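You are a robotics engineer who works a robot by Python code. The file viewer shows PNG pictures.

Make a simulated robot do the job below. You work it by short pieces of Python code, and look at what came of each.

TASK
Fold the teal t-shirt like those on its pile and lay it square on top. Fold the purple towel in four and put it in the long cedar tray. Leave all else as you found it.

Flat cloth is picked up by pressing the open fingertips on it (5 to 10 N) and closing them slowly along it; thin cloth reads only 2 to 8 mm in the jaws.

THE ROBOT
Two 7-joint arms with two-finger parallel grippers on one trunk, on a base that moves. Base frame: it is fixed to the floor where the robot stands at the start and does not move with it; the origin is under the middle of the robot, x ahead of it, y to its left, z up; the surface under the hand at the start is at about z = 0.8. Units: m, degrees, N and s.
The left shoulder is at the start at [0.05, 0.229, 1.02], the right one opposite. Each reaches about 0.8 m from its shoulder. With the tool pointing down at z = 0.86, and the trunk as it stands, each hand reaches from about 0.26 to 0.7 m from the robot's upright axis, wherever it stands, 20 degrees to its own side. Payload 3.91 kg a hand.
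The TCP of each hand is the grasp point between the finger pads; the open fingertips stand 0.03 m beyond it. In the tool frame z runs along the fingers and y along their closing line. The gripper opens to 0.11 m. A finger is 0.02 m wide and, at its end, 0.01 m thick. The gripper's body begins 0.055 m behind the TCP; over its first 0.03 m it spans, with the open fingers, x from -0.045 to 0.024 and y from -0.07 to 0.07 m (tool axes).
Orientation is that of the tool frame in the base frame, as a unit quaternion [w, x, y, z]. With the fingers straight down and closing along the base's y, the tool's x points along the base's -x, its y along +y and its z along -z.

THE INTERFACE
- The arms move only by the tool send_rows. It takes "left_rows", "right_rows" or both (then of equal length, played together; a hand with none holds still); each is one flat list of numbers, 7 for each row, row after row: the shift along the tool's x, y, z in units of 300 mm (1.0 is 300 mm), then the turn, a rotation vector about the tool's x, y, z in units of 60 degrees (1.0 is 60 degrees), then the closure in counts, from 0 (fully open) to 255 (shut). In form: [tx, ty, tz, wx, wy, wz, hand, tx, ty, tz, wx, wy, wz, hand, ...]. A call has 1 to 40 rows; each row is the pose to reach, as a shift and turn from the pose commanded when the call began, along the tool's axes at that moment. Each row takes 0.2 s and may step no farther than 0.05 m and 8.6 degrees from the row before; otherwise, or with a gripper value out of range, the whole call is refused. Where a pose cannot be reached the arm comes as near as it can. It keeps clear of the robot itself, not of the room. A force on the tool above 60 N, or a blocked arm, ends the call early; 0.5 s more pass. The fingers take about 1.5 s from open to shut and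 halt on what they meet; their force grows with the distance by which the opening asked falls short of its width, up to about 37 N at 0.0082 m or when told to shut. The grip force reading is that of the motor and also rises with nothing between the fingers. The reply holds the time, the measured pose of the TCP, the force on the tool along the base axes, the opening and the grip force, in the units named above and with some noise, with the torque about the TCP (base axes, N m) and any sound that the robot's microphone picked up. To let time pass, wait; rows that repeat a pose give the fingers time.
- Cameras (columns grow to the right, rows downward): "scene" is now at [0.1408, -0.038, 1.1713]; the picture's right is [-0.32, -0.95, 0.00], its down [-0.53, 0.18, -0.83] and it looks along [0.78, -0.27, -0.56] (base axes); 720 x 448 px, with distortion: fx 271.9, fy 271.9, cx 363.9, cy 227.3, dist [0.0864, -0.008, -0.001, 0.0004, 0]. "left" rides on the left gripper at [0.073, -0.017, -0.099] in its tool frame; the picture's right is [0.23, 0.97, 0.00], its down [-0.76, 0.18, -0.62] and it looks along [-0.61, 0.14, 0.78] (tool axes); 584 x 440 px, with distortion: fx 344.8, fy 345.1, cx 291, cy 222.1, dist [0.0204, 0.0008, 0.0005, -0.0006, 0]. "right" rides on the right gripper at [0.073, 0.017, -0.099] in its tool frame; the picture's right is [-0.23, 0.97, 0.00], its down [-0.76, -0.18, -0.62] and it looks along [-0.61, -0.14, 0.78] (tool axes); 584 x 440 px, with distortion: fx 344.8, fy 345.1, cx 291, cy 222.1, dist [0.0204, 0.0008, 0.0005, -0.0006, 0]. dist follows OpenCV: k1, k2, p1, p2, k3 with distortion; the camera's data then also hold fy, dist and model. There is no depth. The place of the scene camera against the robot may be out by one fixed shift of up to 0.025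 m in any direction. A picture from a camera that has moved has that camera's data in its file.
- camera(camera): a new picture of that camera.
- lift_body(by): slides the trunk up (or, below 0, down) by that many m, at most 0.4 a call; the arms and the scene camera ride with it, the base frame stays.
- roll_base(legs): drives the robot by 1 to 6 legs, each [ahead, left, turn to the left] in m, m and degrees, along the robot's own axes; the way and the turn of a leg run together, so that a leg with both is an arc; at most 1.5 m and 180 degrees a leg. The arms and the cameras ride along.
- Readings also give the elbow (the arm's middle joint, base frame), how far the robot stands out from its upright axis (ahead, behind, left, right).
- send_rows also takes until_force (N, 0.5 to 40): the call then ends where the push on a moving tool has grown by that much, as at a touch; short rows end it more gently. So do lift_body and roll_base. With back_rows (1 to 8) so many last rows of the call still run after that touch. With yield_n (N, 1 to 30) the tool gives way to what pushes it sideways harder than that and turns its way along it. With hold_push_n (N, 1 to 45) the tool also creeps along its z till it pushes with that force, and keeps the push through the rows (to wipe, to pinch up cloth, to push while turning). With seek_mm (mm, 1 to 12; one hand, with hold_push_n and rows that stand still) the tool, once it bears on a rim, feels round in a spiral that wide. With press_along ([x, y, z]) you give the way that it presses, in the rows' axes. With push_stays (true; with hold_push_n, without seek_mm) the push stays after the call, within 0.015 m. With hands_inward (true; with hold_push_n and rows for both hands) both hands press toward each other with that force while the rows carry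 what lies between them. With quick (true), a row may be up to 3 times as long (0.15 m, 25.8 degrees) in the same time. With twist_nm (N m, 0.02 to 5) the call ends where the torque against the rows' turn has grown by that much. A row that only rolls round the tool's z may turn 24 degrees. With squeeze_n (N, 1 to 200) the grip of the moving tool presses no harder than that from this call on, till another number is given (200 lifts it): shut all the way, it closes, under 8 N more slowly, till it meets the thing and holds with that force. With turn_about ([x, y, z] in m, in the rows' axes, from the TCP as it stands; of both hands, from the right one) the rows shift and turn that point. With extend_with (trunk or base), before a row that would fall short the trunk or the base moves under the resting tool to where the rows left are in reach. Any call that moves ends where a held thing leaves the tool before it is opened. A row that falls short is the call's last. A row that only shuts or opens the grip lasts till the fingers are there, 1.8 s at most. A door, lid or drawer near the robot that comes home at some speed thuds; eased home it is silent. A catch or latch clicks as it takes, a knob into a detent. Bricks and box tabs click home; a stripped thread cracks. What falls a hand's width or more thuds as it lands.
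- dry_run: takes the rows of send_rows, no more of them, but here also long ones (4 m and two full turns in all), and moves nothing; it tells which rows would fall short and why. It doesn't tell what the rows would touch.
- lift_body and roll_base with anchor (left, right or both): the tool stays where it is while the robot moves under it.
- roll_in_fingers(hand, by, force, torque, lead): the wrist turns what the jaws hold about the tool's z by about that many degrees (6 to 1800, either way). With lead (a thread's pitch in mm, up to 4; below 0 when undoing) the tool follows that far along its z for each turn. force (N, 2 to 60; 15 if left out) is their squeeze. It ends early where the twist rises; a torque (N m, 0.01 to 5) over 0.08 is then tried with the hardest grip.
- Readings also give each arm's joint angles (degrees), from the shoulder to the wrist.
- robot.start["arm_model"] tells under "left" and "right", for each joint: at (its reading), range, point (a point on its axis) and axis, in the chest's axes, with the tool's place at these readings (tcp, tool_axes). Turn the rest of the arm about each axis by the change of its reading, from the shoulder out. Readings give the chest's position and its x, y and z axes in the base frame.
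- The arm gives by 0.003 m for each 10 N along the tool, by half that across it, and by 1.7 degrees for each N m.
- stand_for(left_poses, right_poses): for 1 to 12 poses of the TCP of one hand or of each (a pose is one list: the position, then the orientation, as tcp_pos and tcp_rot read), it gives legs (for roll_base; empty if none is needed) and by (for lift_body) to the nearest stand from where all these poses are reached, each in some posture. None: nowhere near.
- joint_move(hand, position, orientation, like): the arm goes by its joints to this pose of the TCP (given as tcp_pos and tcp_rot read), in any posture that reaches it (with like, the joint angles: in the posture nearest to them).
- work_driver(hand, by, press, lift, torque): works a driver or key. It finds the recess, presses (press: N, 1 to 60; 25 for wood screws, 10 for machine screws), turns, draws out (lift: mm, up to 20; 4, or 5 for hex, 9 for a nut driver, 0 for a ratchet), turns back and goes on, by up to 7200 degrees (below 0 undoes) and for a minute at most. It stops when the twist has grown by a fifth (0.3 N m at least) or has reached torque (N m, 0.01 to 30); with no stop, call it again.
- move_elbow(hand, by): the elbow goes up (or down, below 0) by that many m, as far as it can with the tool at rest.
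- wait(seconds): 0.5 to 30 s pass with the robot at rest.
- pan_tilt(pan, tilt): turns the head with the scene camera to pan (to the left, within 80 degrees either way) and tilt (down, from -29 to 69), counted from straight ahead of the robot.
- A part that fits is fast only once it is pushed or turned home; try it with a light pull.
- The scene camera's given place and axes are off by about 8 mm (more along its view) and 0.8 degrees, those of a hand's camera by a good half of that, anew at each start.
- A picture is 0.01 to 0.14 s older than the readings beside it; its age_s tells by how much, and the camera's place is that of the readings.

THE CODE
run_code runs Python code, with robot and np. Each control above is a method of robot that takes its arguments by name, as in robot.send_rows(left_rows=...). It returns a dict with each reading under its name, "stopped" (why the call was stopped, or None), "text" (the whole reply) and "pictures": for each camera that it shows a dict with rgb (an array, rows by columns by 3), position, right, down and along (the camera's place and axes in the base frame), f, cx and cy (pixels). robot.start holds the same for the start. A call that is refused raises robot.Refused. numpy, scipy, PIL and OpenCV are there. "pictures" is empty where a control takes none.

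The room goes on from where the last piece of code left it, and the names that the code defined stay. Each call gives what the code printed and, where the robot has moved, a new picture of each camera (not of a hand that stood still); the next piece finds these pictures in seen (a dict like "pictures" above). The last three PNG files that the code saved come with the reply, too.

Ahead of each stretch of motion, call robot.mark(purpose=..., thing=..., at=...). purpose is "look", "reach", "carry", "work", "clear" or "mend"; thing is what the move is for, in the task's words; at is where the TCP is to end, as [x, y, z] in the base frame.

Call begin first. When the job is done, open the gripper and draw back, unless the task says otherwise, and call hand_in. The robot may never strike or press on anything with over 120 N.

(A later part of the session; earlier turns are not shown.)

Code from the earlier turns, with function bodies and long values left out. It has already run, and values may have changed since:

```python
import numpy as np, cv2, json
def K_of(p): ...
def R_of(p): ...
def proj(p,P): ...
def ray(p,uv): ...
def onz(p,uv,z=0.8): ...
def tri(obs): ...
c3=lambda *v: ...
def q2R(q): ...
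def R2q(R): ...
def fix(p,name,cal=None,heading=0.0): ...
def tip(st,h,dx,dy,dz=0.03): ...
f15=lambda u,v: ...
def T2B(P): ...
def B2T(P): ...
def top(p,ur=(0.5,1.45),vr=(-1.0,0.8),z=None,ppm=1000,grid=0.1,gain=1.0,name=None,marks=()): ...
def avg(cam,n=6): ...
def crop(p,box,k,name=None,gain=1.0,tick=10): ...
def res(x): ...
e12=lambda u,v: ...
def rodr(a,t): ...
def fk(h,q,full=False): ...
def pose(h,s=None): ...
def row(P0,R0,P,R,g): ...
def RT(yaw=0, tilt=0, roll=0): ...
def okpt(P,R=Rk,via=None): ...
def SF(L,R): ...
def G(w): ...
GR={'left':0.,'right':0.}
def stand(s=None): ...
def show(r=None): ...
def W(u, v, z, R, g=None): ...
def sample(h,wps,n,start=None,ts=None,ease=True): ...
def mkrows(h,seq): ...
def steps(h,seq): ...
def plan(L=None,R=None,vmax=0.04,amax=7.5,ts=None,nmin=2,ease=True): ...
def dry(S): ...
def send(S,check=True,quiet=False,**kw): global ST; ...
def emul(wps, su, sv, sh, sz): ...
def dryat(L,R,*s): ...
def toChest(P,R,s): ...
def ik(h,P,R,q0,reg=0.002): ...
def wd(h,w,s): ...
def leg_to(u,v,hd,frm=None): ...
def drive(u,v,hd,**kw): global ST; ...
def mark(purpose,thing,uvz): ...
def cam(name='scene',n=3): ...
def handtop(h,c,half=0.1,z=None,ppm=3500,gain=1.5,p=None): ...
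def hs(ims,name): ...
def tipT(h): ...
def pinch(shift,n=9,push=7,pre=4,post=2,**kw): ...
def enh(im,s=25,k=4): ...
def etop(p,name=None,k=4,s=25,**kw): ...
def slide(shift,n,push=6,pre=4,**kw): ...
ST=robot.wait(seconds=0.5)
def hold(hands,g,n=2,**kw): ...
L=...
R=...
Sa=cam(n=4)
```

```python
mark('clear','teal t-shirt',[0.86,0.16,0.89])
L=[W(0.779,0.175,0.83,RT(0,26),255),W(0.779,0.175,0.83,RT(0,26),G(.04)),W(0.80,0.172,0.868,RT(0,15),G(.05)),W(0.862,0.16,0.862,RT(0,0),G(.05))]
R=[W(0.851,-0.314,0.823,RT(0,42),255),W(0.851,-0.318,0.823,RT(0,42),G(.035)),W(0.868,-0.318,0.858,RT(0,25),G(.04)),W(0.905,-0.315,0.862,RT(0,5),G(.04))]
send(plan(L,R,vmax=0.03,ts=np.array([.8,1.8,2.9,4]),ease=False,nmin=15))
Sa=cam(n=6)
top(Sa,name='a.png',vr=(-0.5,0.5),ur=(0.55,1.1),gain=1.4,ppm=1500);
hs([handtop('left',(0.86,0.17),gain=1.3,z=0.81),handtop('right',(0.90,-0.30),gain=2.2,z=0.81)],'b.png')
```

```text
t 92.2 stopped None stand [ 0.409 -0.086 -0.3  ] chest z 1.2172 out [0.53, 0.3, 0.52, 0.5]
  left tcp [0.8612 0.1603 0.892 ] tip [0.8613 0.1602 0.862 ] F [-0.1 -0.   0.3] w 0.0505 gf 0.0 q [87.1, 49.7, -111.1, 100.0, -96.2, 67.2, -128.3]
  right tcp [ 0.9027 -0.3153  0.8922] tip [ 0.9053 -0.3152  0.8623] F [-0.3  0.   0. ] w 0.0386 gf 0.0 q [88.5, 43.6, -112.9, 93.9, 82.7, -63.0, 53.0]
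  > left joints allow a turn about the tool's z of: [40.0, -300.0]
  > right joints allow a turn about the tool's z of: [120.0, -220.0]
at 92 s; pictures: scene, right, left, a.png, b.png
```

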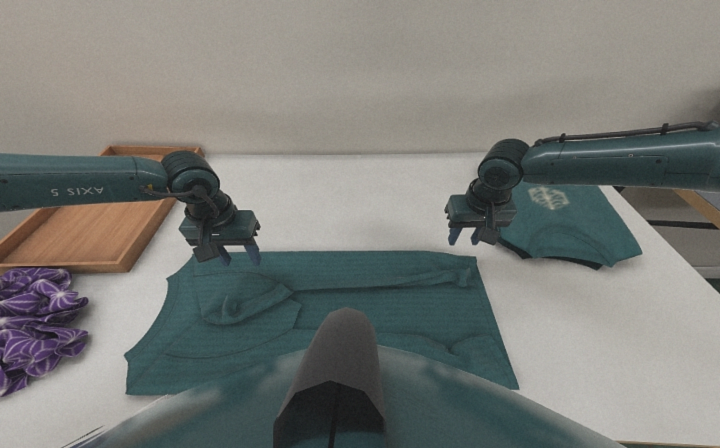

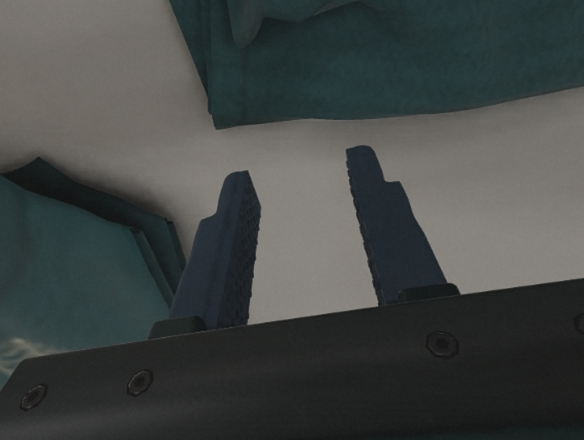

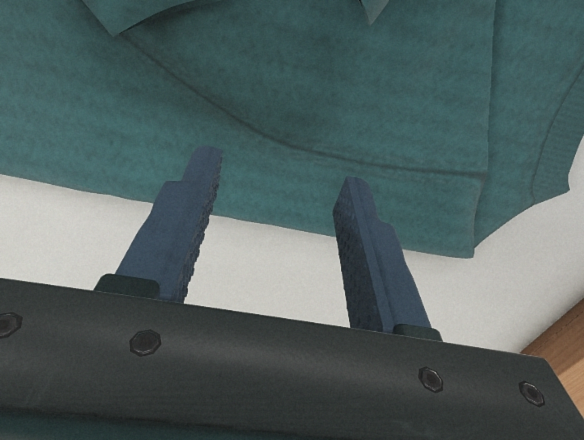

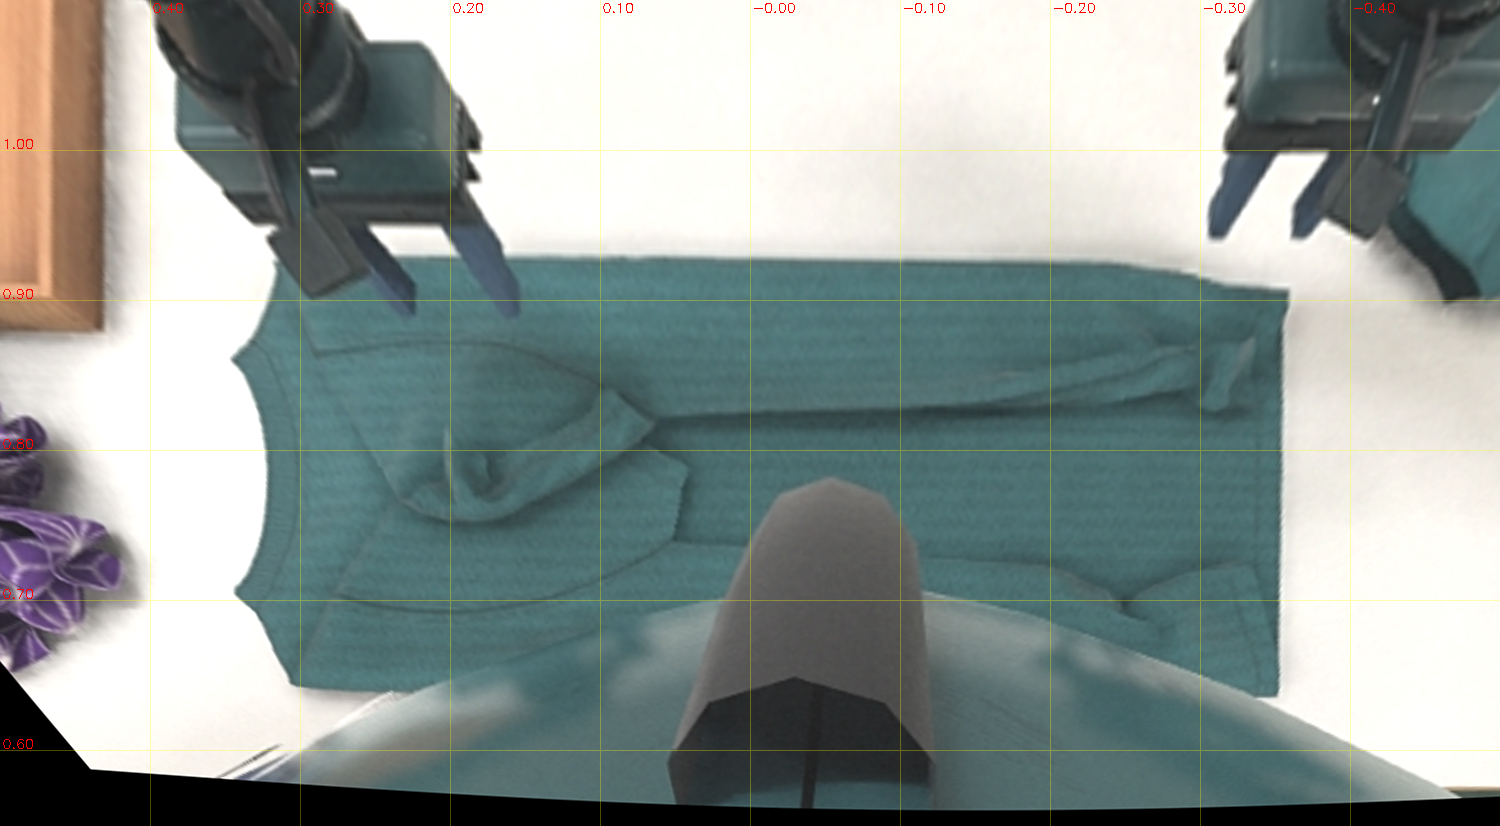

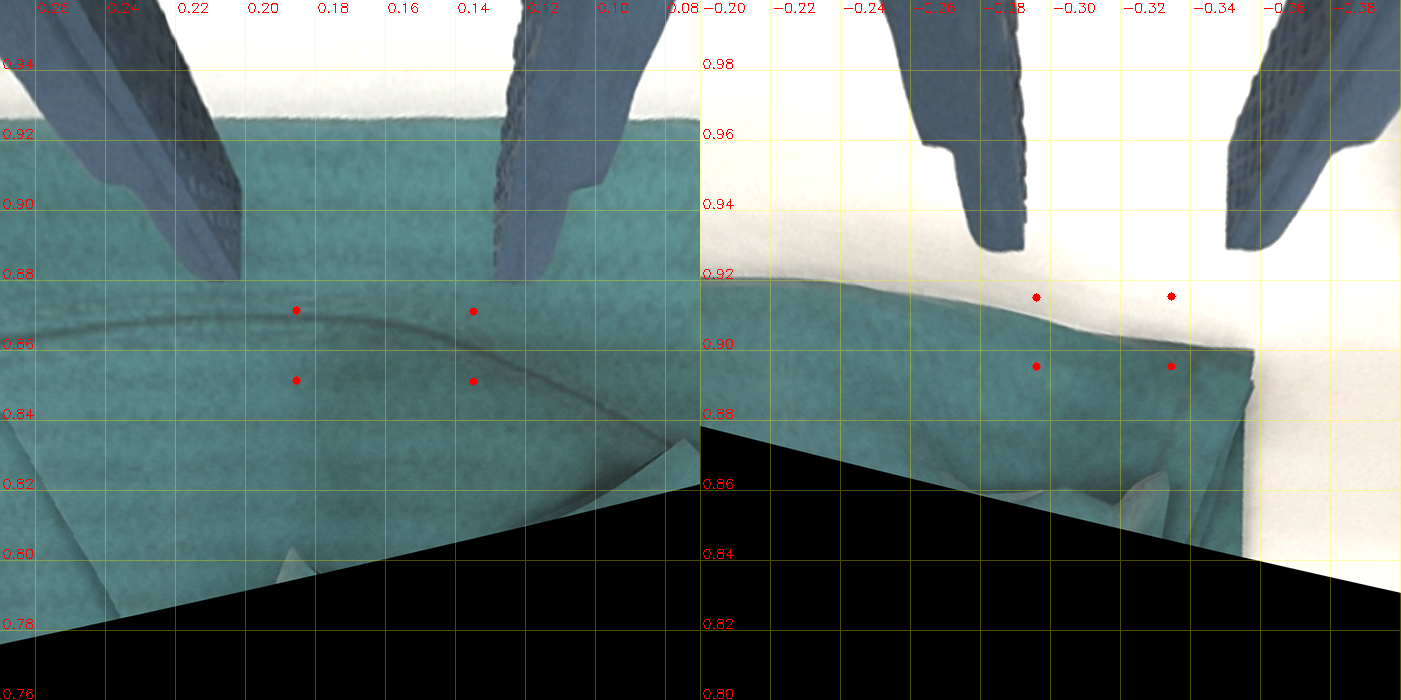

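```python
mark('work','teal t-shirt',[0.70,0.14,0.89])
L=[W(0.84,0.162,0.817,RT(0,0)),W(0.77,0.152,0.8165,RT(0,0)),W(0.70,0.14,0.818,RT(0,0)),W(0.695,0.15,0.865,RT(0,0))]
R=[W(0.882,-0.28,0.817,RT(0,0),G(.075)),W(0.845,-0.283,0.8155,RT(0,0)),W(0.80,-0.287,0.8155,RT(0,0)),W(0.795,-0.287,0.865,RT(0,0))]
send(plan(L,R,vmax=0.022,ts=np.array([1.2,2.4,3.6,4.6]),ease=False))
Sa=cam(n=6)
top(Sa,name='a.png',vr=(-0.5,0.5),ur=(0.55,1.1),gain=1.4,ppm=1500);
```

```text
t 95.8 stopped None stand [ 0.409 -0.086 -0.3  ] chest z 1.2176 out [0.43, 0.3, 0.57, 0.52]
  left tcp [0.6947 0.15   0.8946] tip [0.6948 0.1499 0.8646] F [-0.   0.1  0.2] w 0.0505 gf 0.0 q [84.6, 65.4, -116.9, 135.4, -115.5, 69.8, -105.0]
  right tcp [ 0.795  -0.2872  0.8947] tip [ 0.7951 -0.2872  0.8647] F [-0.2  0.  -0.3] w 0.0738 gf 0.0 q [89.7, 48.6, -116.0, 115.6, 77.4, -66.5, 70.1]
  > left joints allow a turn about the tool's z of: [70.0, -280.0]
  > right joints allow a turn about the tool's z of: [100.0, -240.0]
at 96 s; pictures: scene, right, left, a.png
```

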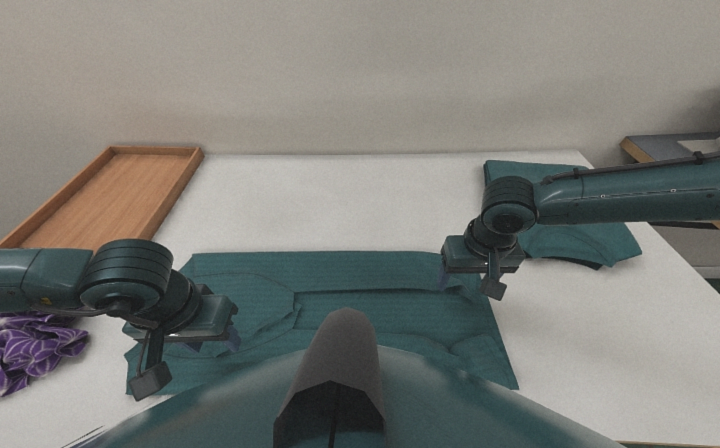

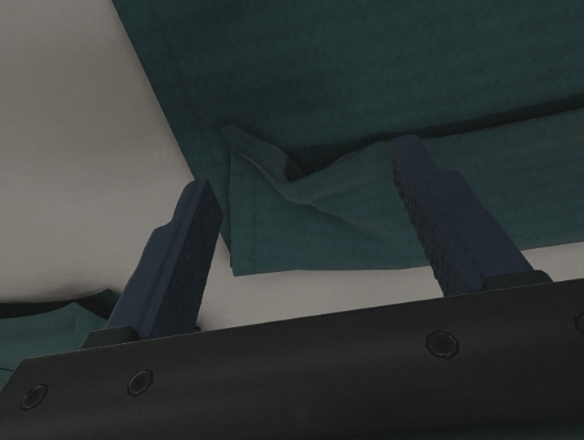

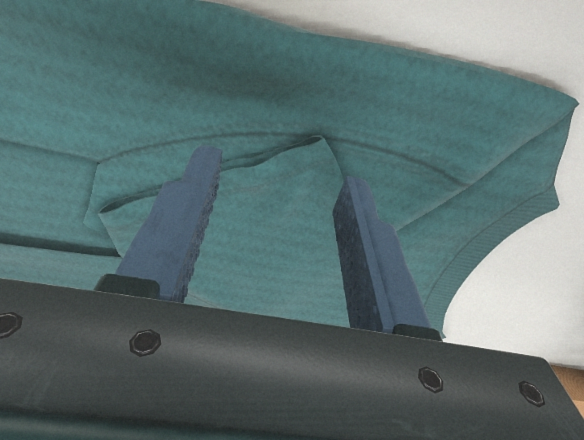

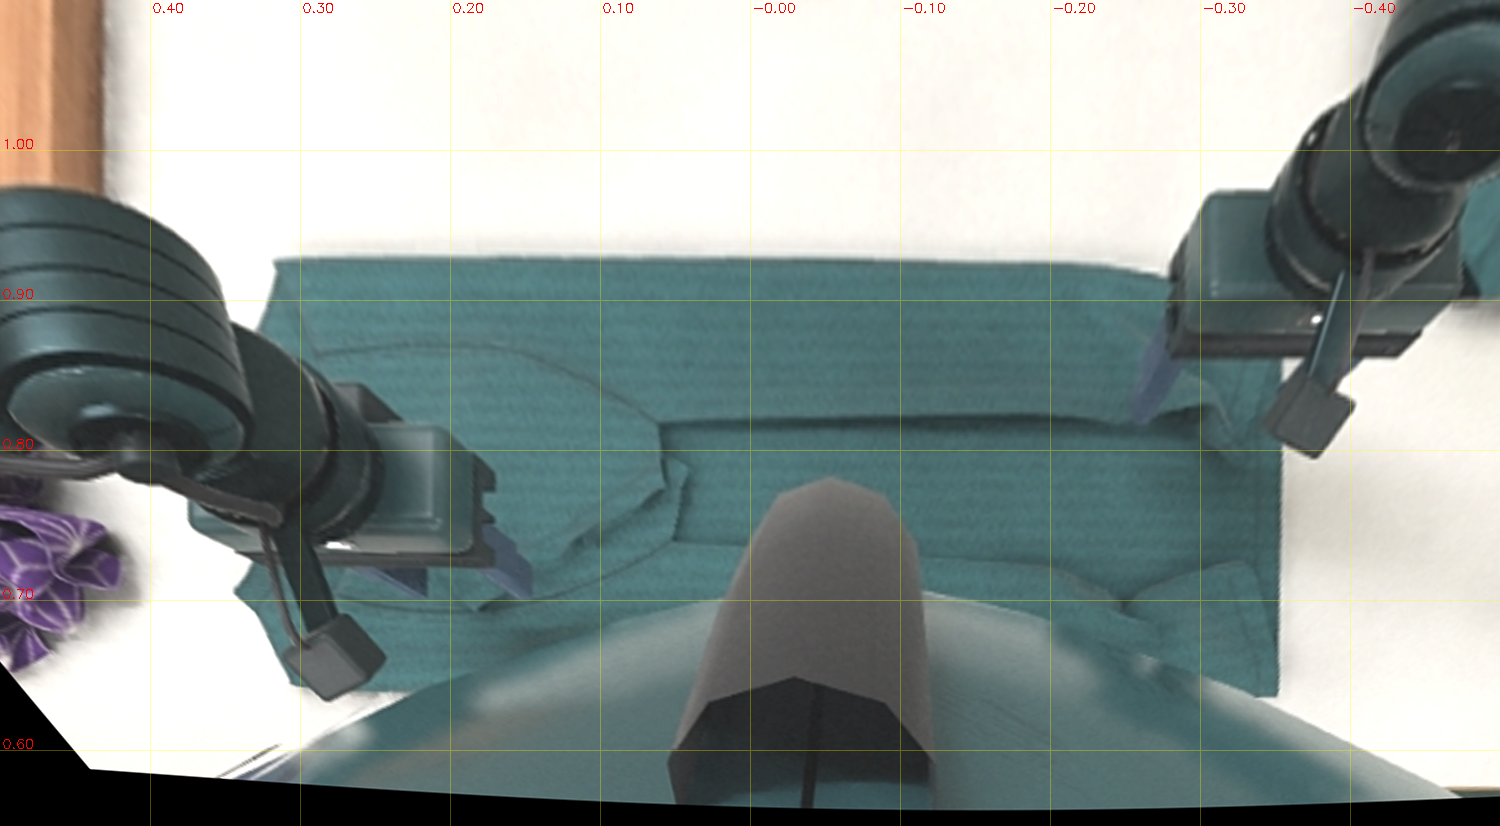

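```python
for vv in (0.25,0.3,0.35,0.4,0.45,0.5):
    print(vv,SF([([0.8,vv+0.2,0.835],RT(0,0))],[([0.9,vv,0.835],RT(90,10))]))
for s in [(0.425,0.04,0,1.15),(0.425,0.03,0,1.13),(0.41,0.04,0,1.15),(0.39,0.02,12,1.15)]:
  for tr in (15,25):
    L=[W(0.672,0.26,0.86,RT(90,-25),170),W(0.672,0.286,0.81,RT(90,-30),170),W(0.685,0.24,0.89,RT(90,-20)),W(0.685,0.12,1.0,RT(90,0))]
    R=[W(0.895,0.26,0.86,RT(90,tr),170),W(0.895,0.29,0.81,RT(90,tr),170),W(0.88,0.24,0.89,RT(90,15)),W(0.88,0.12,1.0,RT(90,15))]
    print(s,tr,wd('right',R[1],s),wd('left',L[1],s),wd('left',L[3],s),dryat(L,R,*s))
```

```text
0.25 (array([ 0.409, -0.011]), np.float64(14.7), -0.2)
0.3 (array([0.334, 0.064]), np.float64(29.7), -0.2)
0.35 (array([0.939, 0.886]), np.float64(-90.3), -0.3)
0.4 (array([0.939, 0.886]), np.float64(-90.3), -0.2)
0.45 (array([0.789, 0.962]), np.float64(-60.3), -0.1)
0.5 (array([0.939, 0.961]), np.float64(29.7), -0.1)
(0.425, 0.04, 0, 1.15) 15 0.609 0.278 0.267 left hand would fall short: row 3, 4 (row 3: joint 4 at its end (1 is at the shoulder); short by 0.013 m and 1.0 degrees; another posture of the arm reaches the last pose; with extend_with the robot looks for a place from which the rows are in reach)
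right hand would fall short: row 2 (row 2: joint 2 at its end (1 is at the shoulder); short by 0.039 m and 0.0 degrees; another posture of the arm reaches the last pose; with extend_with the robot looks for a place from which the rows are in reach)
(0.425, 0.04, 0, 1.15) 25 0.588 0.278 0.267 left hand would fall short: row 3, 4 (row 3: joint 4 at its end (1 is at the shoulder); short by 0.013 m and 1.0 degrees; another posture of the arm reaches the last pose; with extend_with the robot looks for a place from which the rows are in reach)
(0.425, 0.03, 0, 1.13) 15 0.612 0.273 0.267 left hand would fall short: row 3, 4 (row 3: joint 4 at its end (1 is at the shoulder); short by 0.022 m and 2.0 degrees; another posture of the arm reaches the last pose; with extend_with the robot looks for a place from which the rows are in reach)
right hand would fall short: row 2 (row 2: joint 2 at its end (1 is at the shoulder); short by 0.053 m and 0.0 degrees; another posture of the arm reaches the last pose; with extend_with the robot looks for a place from which the rows are in reach)
(0.425, 0.03, 0, 1.13) 25 0.59 0.273 0.267 left hand would fall short: row 3, 4 (row 3: joint 4 at its end (1 is at the shoulder); short by 0.022 m and 2.0 degrees; another posture of the arm reaches the last pose; with extend_with the robot looks for a place from which the rows are in reach)
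(0.41, 0.04, 0, 1.15) 15 0.619 0.289 0.279 right hand would fall short: row 2 (row 2: joint 2 at its end (1 is at the shoulder); short by 0.054 m and 0.0 degrees; another posture of the arm reaches the last pose; with extend_with the robot looks for a place from which the rows are in reach)
(0.41, 0.04, 0, 1.15) 25 0.598 0.289 0.279 every row is in reach
(0.39, 0.02, 12, 1.15) 15 0.604 0.348 0.33 every row is in reach
(0.39, 0.02, 12, 1.15) 25 0.582 0.348 0.33 every row is in reach
at 96 s; pictures: scene
```

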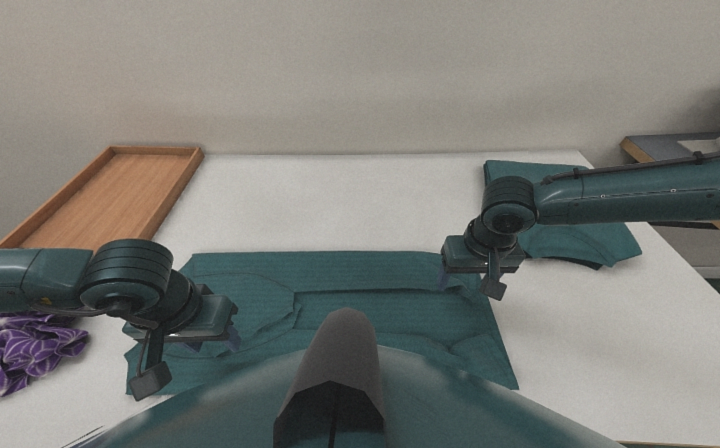

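```python
zc=ST['chest position'][2]
for s in [(0.36,0.045,20,zc),(0.355,0.05,24,zc)]:
  for tr in (10,15,20):
    L=[W(0.672,0.26,0.86,RT(90,-25),170),W(0.672,0.286,0.81,RT(90,-30),170),W(0.685,0.24,0.89,RT(90,-20)),W(0.685,0.13,1.0,RT(90,5))]
    R=[W(0.895,0.26,0.86,RT(90,tr),170),W(0.895,0.29,0.81,RT(90,tr),170),W(0.88,0.24,0.89,RT(90,15)),W(0.88,0.13,1.0,RT(90,15))]
    print(s,tr,wd('right',R[1],s),dryat(L,R,*s))
for s in [(0.36,-0.24,20,zc),(0.36,-0.28,20,zc)]:
  for tr in (25,35,42):
    L=[W(0.685,-0.15,1.0,RT(90,5)),W(0.685,-0.22,0.92,RT(90,tr-10)),W(0.685,-0.28,0.83,RT(90,tr)),W(0.68,-0.36,0.82,RT(90,0))]
    R=[W(0.88,-0.15,1.0,RT(90,15)),W(0.88,-0.22,0.92,RT(90,tr-10)),W(0.88,-0.28,0.83,RT(90,tr)),W(0.88,-0.36,0.82,RT(90,0))]
    print(s,tr,wd('left',L[2],s),dryat(L,R,*s))
```

```text
(0.36, 0.045, 20, 1.2176) 10 0.607 every row is in reach
(0.36, 0.045, 20, 1.2176) 15 0.596 every row is in reach
(0.36, 0.045, 20, 1.2176) 20 0.586 every row is in reach
(0.355, 0.05, 24, 1.2176) 10 0.592 every row is in reach
(0.355, 0.05, 24, 1.2176) 15 0.581 every row is in reach
(0.355, 0.05, 24, 1.2176) 20 0.571 every row is in reach
(0.36, -0.24, 20, 1.2176) 25 0.544 left hand would fall short: row 3, 4 (row 3: joint 2 at its end (1 is at the shoulder); short by 0.036 m and 3.0 degrees; no clear posture reaches the last pose from here; it does with the base 0.0 m ahead and -0.1 to the left; it does with the tool turned by [-15.0, -2.0, 0.0] degrees about the base axes; with extend_with the robot looks for a place from which the rows are in reach)
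(0.36, -0.24, 20, 1.2176) 35 0.573 left hand would fall short: row 3, 4 (row 3: joint 2, 6 at its end (1 is at the shoulder); short by 0.074 m and 7.0 degrees; no clear posture reaches the last pose from here; it does with the base 0.0 m ahead and -0.1 to the left; it does with the tool turned by [-15.0, -2.0, 0.0] degrees about the base axes; with extend_with the robot looks for a place from which the rows are in reach)
(0.36, -0.24, 20, 1.2176) 42 0.594 left hand would fall short: row 3, 4 (row 3: joint 2, 6 at its end (1 is at the shoulder); short by 0.107 m and 10.0 degrees; no clear posture reaches the last pose from here; it does with the base 0.0 m ahead and -0.1 to the left; it does with the tool turned by [-15.0, -2.0, 0.0] degrees about the base axes; with extend_with the robot looks for a place from which the rows are in reach)
(0.36, -0.28, 20, 1.2176) 25 0.518 every row is in reach
(0.36, -0.28, 20, 1.2176) 35 0.546 left hand would fall short: row 3, 4 (row 3: the arm would meet the robot's body; short by 0.033 m and 3.0 degrees; the last pose is in reach with the trunk moved by -0.05 m; with extend_with the robot looks for a place from which the rows are in reach)
(0.36, -0.28, 20, 1.2176) 42 0.567 left hand would fall short: row 3, 4 (row 3: joint 2, 6 at its end (1 is at the shoulder); short by 0.061 m and 6.0 degrees; the last pose is in reach with the trunk moved by -0.05 m; with extend_with the robot looks for a place from which the rows are in reach)
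at 96 s; pictures: scene
```

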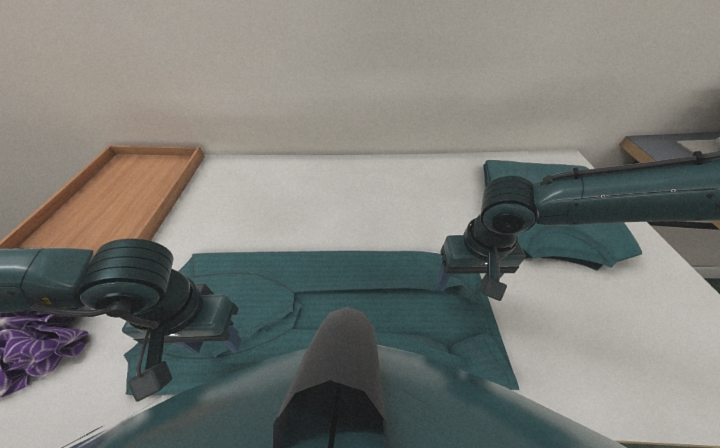

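```python
for hd,u0,v0,z in [(15,0.38,0.035,1.16),(12,0.385,0.035,1.16)]:
  s=(u0,v0,hd,z)
  for tr in (12,18):
    L=[W(0.672,0.26,0.86,RT(90,-25),170),W(0.672,0.286,0.81,RT(90,-30),170),W(0.685,0.24,0.89,RT(90,-20)),W(0.685,0.14,1.0,RT(90,5))]
    R=[W(0.895,0.26,0.86,RT(90,tr),170),W(0.895,0.29,0.81,RT(90,tr),170),W(0.88,0.24,0.89,RT(90,15)),W(0.88,0.14,1.0,RT(90,15))]
    print(s,tr,wd('right',R[1],s),dryat(L,R,*s))
  s=(u0-0.015,-0.28,hd,z)
  for tr in (30,38):
    L=[W(0.67,-0.175,1.0,RT(90,5)),W(0.685,-0.23,0.92,RT(90,tr-10)),W(0.685,-0.29,0.83,RT(90,tr)),W(0.68,-0.38,0.82,RT(90,0))]
    R=[W(0.865,-0.175,1.0,RT(90,15)),W(0.88,-0.23,0.92,RT(90,tr-10)),W(0.88,-0.29,0.83,RT(90,tr)),W(0.88,-0.38,0.82,RT(90,0))]
    print(s,tr,wd('left',L[2],s),dryat(L,R,*s))
```

```text
(0.38, 0.035, 15, 1.16) 12 0.599 every row is in reach
(0.38, 0.035, 15, 1.16) 18 0.585 every row is in reach
(0.365, -0.28, 15, 1.16) 30 0.504 every row is in reach
(0.365, -0.28, 15, 1.16) 38 0.527 left hand would fall short: row 3, 4 (row 3: joint 2, 6 at its end (1 is at the shoulder); short by 0.024 m and 2.0 degrees; another posture of the arm reaches the last pose; with extend_with the robot looks for a place from which the rows are in reach)
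(0.385, 0.035, 12, 1.16) 12 0.607 every row is in reach
(0.385, 0.035, 12, 1.16) 18 0.593 every row is in reach
(0.37, -0.28, 12, 1.16) 30 0.493 every row is in reach
(0.37, -0.28, 12, 1.16) 38 0.517 left hand would fall short: row 3 (row 3: joint 2, 6 at its end (1 is at the shoulder); short by 0.007 m and 1.0 degrees; another posture of the arm reaches the last pose; with extend_with the robot looks for a place from which the rows are in reach)
at 96 s; pictures: scene
```

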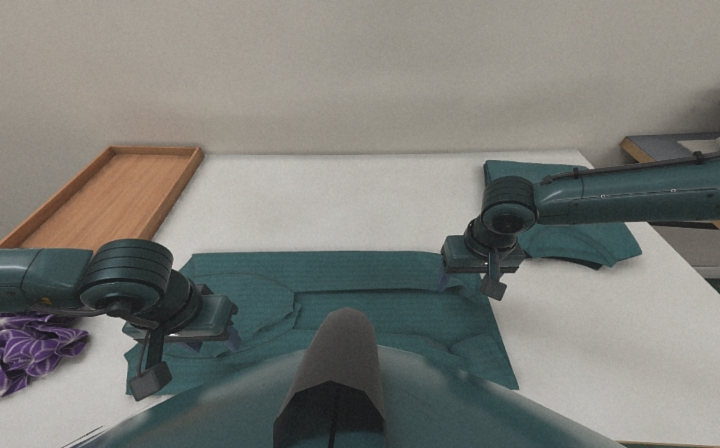

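```python
mark('reach','teal t-shirt',[0.895,0.282,0.865])
drive(0.36,0.045,20)
L=[W(0.64,0.31,0.885,RT(65,-15),G(.04)),W(0.672,0.286,0.84,RT(90,-25),G(.036))]
R=[W(0.865,0.19,0.90,RT(65,10),G(.04)),W(0.895,0.29,0.84,RT(90,17),G(.036))]
send(plan(L,R))
Sa=cam(n=4)
top(Sa,name='a.png',vr=(-0.5,0.5),ur=(0.55,1.1),gain=1.4,ppm=1500);
hs([handtop('left',(0.69,0.29),half=0.08,ppm=4400,gain=1.3,z=0.806),handtop('right',(0.89,0.29),half=0.08,ppm=4400,gain=2.0,z=0.806)],'b.png')
```

```text
t 97.9 stopped None stand [ 0.361  0.043 20.3  ] chest z 1.2177 out [0.43, 0.3, 0.57, 0.52]
  left tcp [0.5446 0.3646 0.8945] tip [0.5447 0.3645 0.8645] F [-0.1 -0.   0.2] w 0.0505 gf 0.1 q [84.6, 65.3, -116.9, 135.4, -115.5, 69.8, -104.9]
  right tcp [ 0.7899 -0.0098  0.8948] tip [ 0.7901 -0.0097  0.8648] F [-0.1 -0.  -0.1] w 0.0738 gf 0.1 q [89.6, 48.5, -116.0, 115.7, 77.4, -66.6, 70.2]
t 101.7 stopped None stand [ 0.361  0.043 20.3  ] chest z 1.2182 out [0.64, 0.3, 0.51, 0.3]
  left tcp [0.6714 0.2989 0.8669] tip [0.6712 0.2862 0.8397] F [ 0.2 -0.2  0.4] w 0.0376 gf 0.0 q [73.7, 47.4, -103.0, 105.4, -85.6, 54.6, -58.9]
  right tcp [0.8951 0.2818 0.8681] tip [0.8951 0.2905 0.8394] F [-0.4 -0.5 -0.3] w 0.0364 gf 0.1 q [75.1, -0.6, -98.2, 43.2, 93.3, -58.5, -27.1]
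  > left joints allow a turn about the tool's z of: [110.0, -230.0]
  > right joints allow a turn about the tool's z of: [200.0, -140.0]
at 102 s; pictures: scene, right, left, a.png, b.png
```

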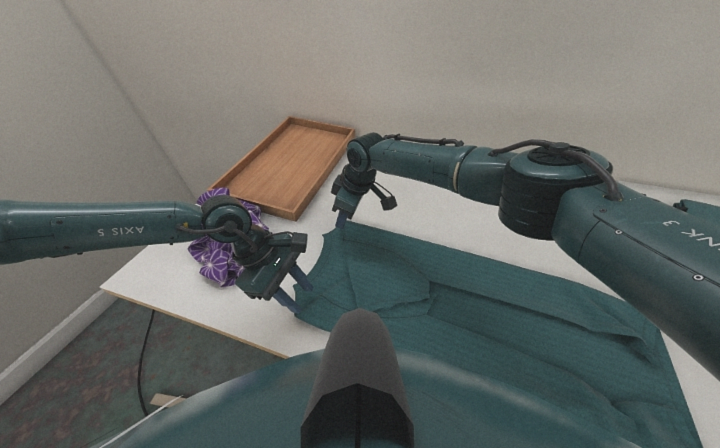

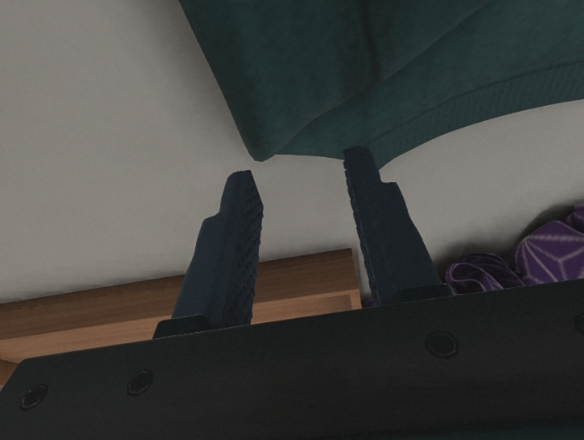

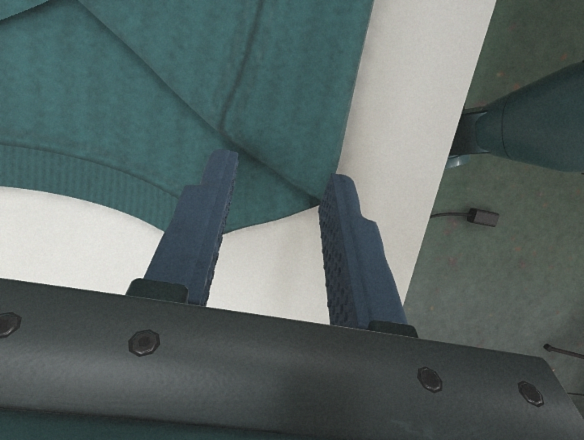

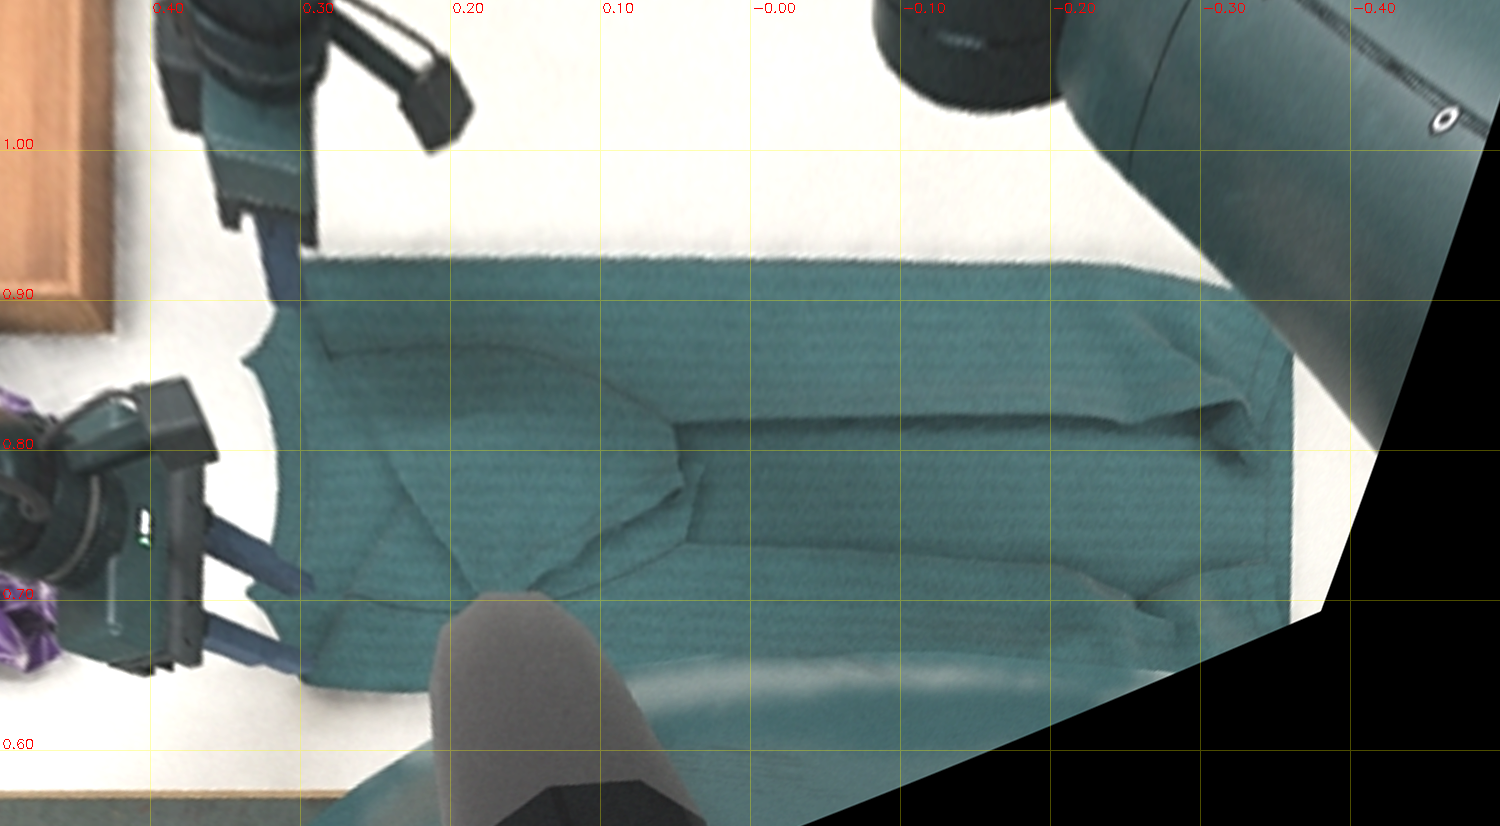

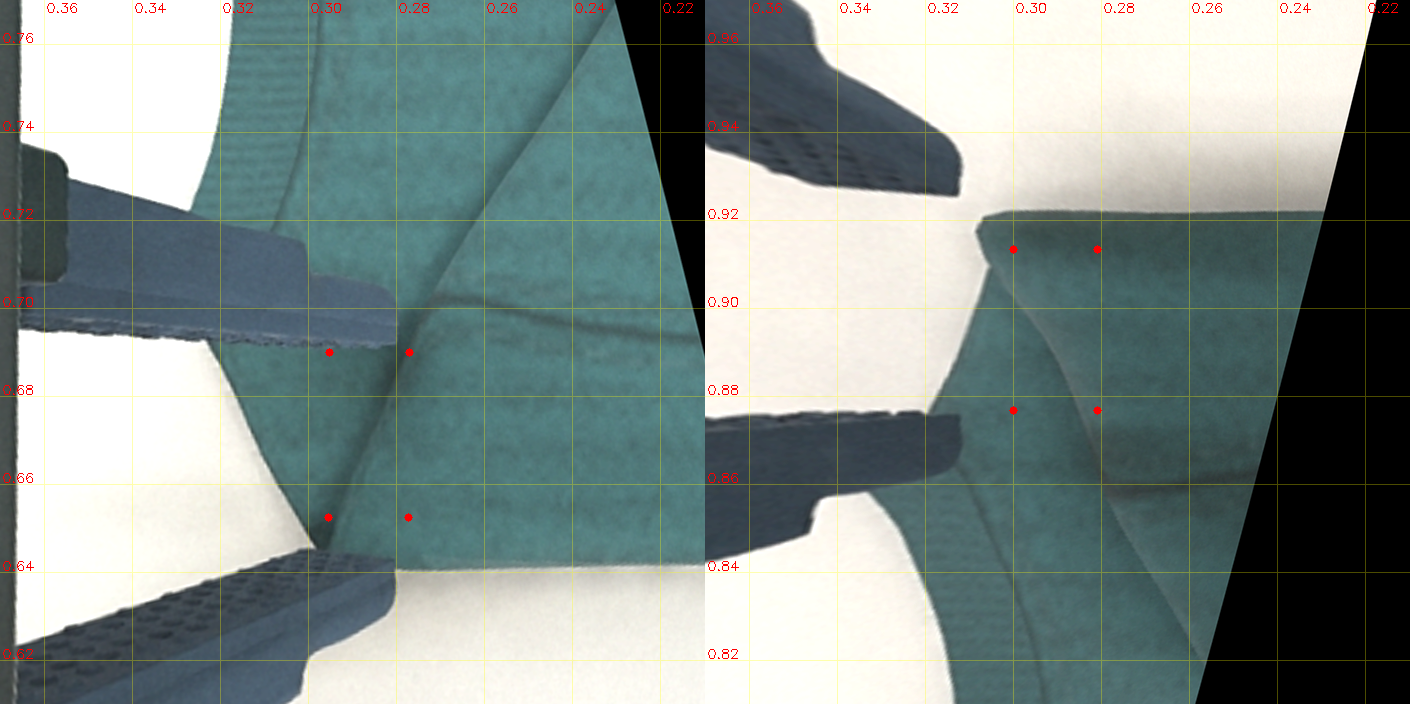

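```python
La=cam('left',4); Lbase=La
print(B2T(La['position']).round(3),B2T(La['along']).round(2))
print(B2T(onz(La,[(483,217),(435,215),(547,347),(583,358)],0.01)).round(3))
for z in (0.05,0.12,0.2): print(z,B2T(onz(La,[(462,130),(455,162),(500,130),(583,65),(583,172)],z)).round(3))
crop(La,(400,0,584,440),3,'a.png',gain=1.7)
top(Sa,name='b.png',vr=(-0.2,1.6),ur=(0.0,1.4),z=0.0,gain=1.6,ppm=700);
```

```text
[0.685 0.27  0.984] [-0.14  0.22 -0.97]
[[-0.04   0.367  0.01 ]
 [ 0.113  0.389  0.01 ]
 [-0.425  0.764  0.01 ]
 [-0.575  0.785  0.01 ]]
0.05 [[ 0.135  0.14   0.05 ]
 [ 0.126  0.227  0.05 ]
 [ 0.027  0.118  0.05 ]
 [-0.141 -0.087  0.05 ]
 [-0.264  0.179  0.05 ]]
0.12 [[ 0.176  0.15   0.12 ]
 [ 0.168  0.23   0.12 ]
 [ 0.076  0.13   0.12 ]
 [-0.079 -0.06   0.12 ]
 [-0.193  0.186  0.12 ]]
0.2 [[ 0.223  0.161  0.2  ]
 [ 0.216  0.234  0.2  ]
 [ 0.133  0.143  0.2  ]
 [-0.009 -0.03   0.2  ]
 [-0.112  0.194  0.2  ]]
at 102 s; pictures: a.png, b.png
```

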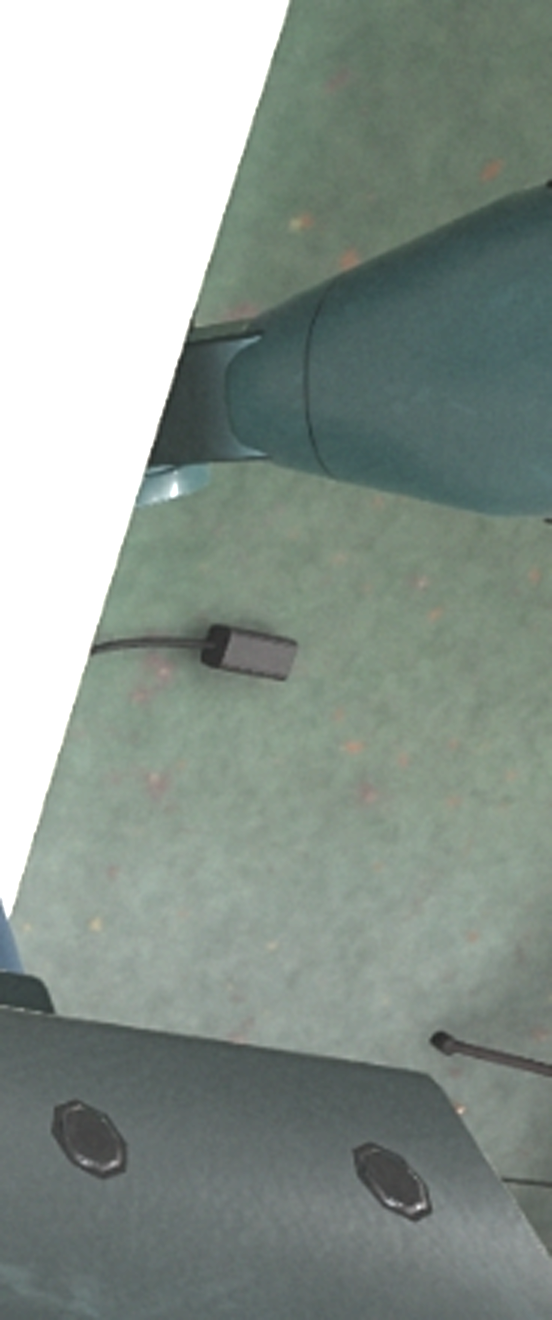

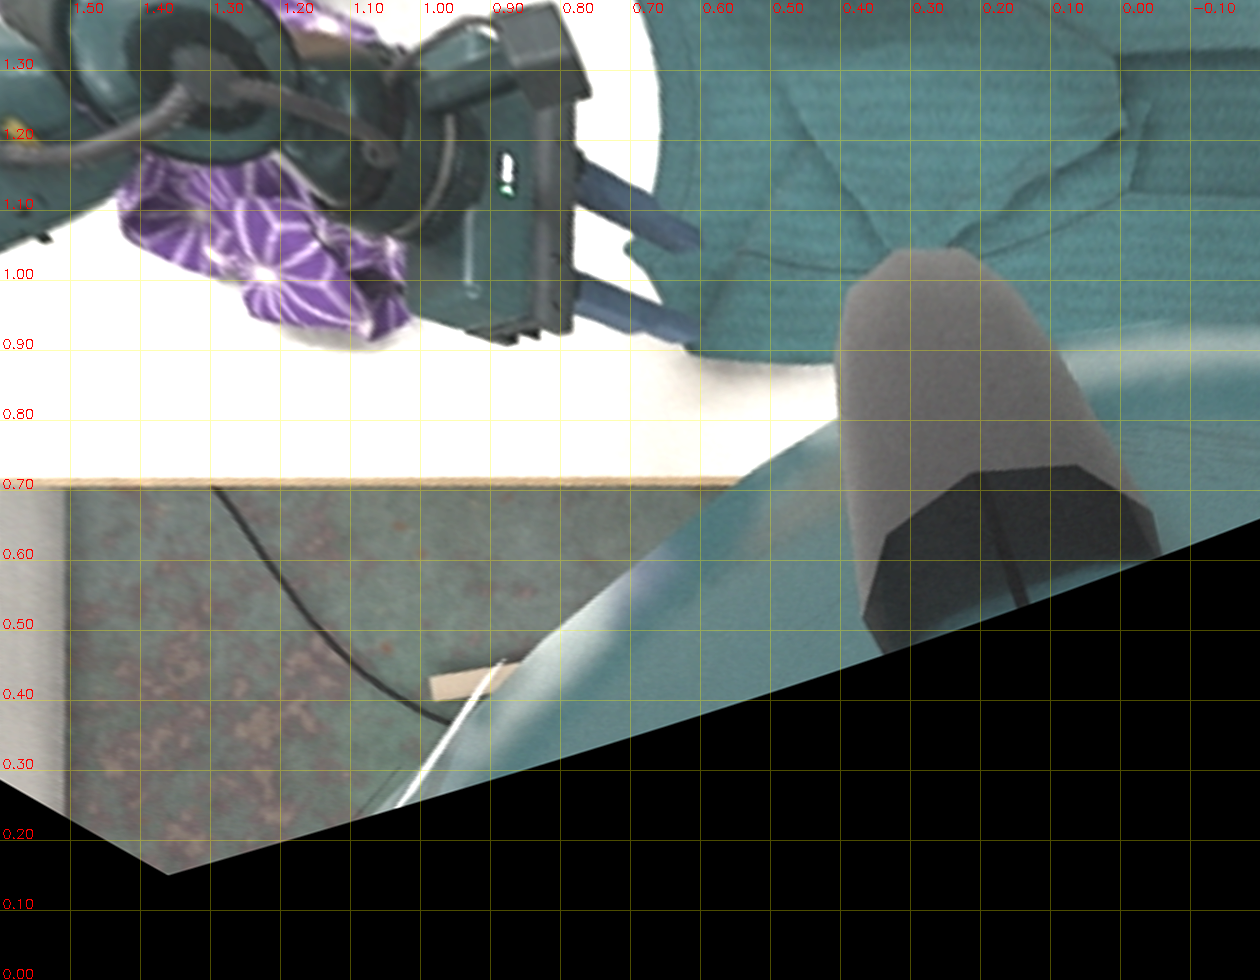

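```python
def pinch(shift,push=7,pre=4,post=2,step=0.006,**kw):
    S={}; w0=max(0.11*(1-GR[h]/255) for h in shift); n=max(1,int(round((w0-0.014)/step)))
    for h,d in shift.items():
        P,R=pose(h); g0=GR[h]; d=T2B(d); g1=G(0.014); f=(g1-g0)/(255-g0)
        S[h]=[(P,R,g0)]*pre+[(P+d*f*(i+1)/n,R,g0+(g1-g0)*(i+1)/n) for i in range(n)]+[(P+d,R,255)]*(post+1)
    return send(S,check=False,hold_push_n=push,**kw)
send(plan([W(0.671,0.276,0.813,RT(90,-25))],[W(0.894,0.289,0.812,RT(90,17))],vmax=0.014,amax=5),quiet=True)
mark('work','teal t-shirt',[0.88,-0.27,0.86])
pinch({'left':[0.012,0,0],'right':[-0.012,0,0]})
Sa=cam(n=4)
top(Sa,name='a.png',vr=(-0.5,0.5),ur=(0.55,1.1),gain=1.4,ppm=1500);
```

```text
t 105.5 stopped None stand [ 0.361  0.043 20.3  ] chest z 1.218 out [0.63, 0.3, 0.49, 0.3]
  left tcp [0.6833 0.2843 0.8362] tip [0.6836 0.2715 0.8091] F [-0.6 -0.6  7.2] w 0.0037 gf 37.2 q [69.9, 42.9, -103.3, 100.3, -87.6, 51.3, -59.3]
  right tcp [0.8834 0.2823 0.8359] tip [0.8836 0.2913 0.8073] F [ 1.  -1.   7.2] w 0.0044 gf 4.5 q [71.4, -1.2, -98.5, 42.6, 90.6, -55.0, -26.7]
  > left joints allow a turn about the tool's z of: [110.0, -230.0]
  > right joints allow a turn about the tool's z of: [200.0, -140.0]
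at 106 s; pictures: scene, right, left, a.png
```

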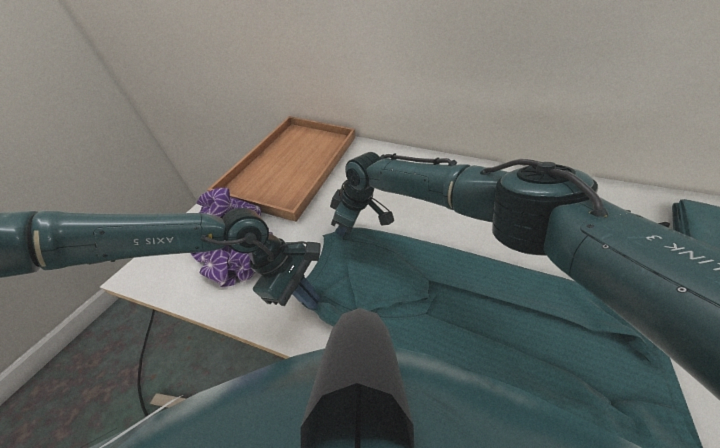

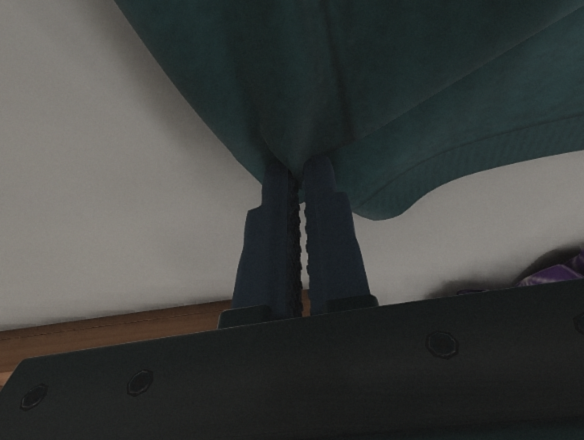

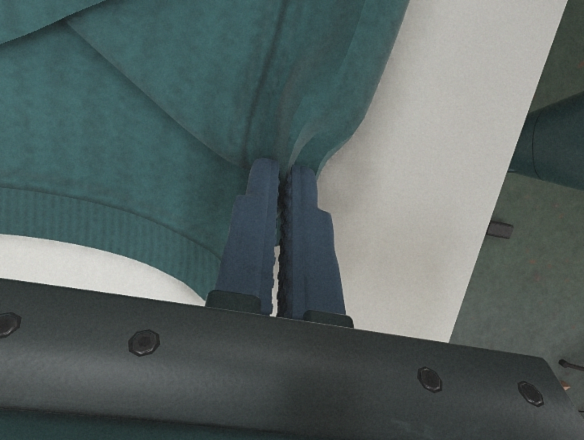

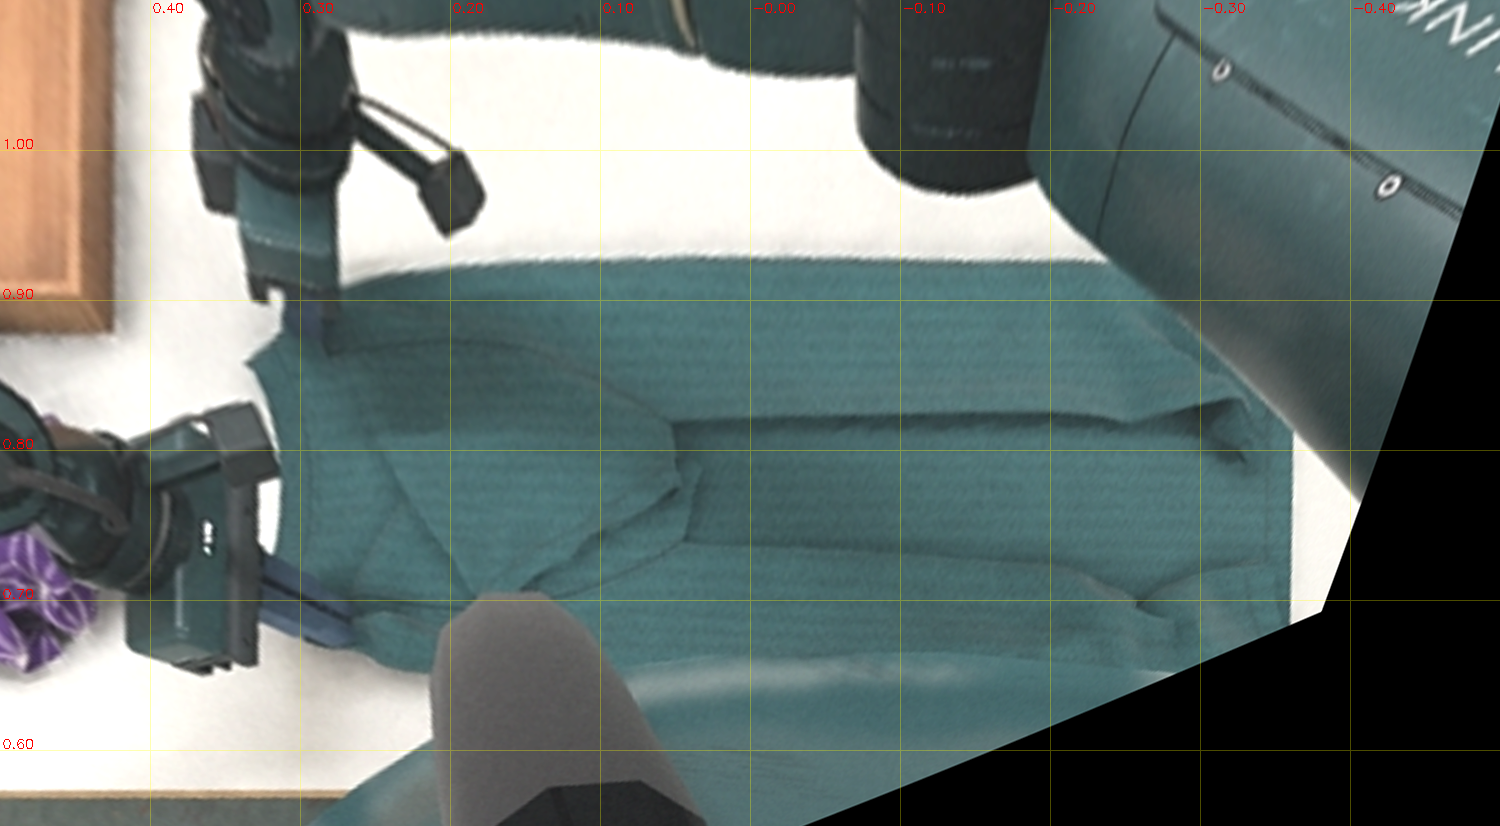

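```python
hold(('right',),255,2,squeeze_n=30)
```

```text
t 106.0 stopped None stand [ 0.361  0.043 20.3  ] chest z 1.218 out [0.63, 0.3, 0.49, 0.3]
  left tcp [0.6831 0.2844 0.8362] tip [0.6834 0.2716 0.8091] F [-0.2 -0.8  6.7] w 0.0037 gf 36.9 q [69.9, 42.9, -103.3, 100.3, -87.6, 51.2, -59.3]
  right tcp [0.8833 0.2822 0.8361] tip [0.8835 0.2912 0.8075] F [ 0.2 -0.7  5.4] w 0.0027 gf 35.8 q [71.4, -1.2, -98.4, 42.5, 90.8, -55.2, -26.8]
  > right joints allow a turn about the tool's z of: [200.0, -140.0]
at 106 s; pictures: scene
```

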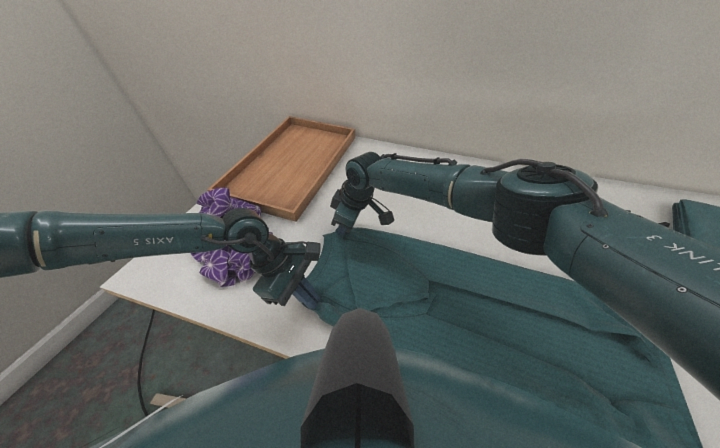

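```python
mark('work','teal t-shirt',[0.883,-0.27,0.86])
L=[W(0.683,0.245,0.875,RT(90,-15)),W(0.683,0.155,0.985,RT(90,3))]
R=[W(0.885,0.25,0.875,RT(90,15)),W(0.885,0.155,0.985,RT(90,15))]
send(plan(L,R,vmax=0.03,ts=np.array([.4,1])),quiet=True)
hs([cam('scene',1)['rgb']],'b.png')
assert ST['left_width']>0.001 and ST['right_width']>0.001
drive(0.361,-0.28,20.3)
```

```text
t 113.3 stopped None stand [ 0.364 -0.277 20.5  ] chest z 1.2183 out [0.58, 0.3, 0.33, 0.43]
  left tcp [ 0.6882 -0.1689  1.0115] tip [ 0.6879 -0.1673  0.9815] F [ 0.   0.  -0.2] w 0.0036 gf 36.8 q [95.8, 12.6, -98.6, 110.3, -87.5, 84.3, -13.2]
  right tcp [ 0.8892 -0.1744  1.011 ] tip [ 0.8891 -0.1667  0.982 ] F [-0.3 -0.3 -0.5] w 0.0026 gf 35.3 q [90.6, 30.3, -95.1, 86.4, 94.8, -70.8, -14.4]
at 114 s; pictures: scene, right, left, b.png
```

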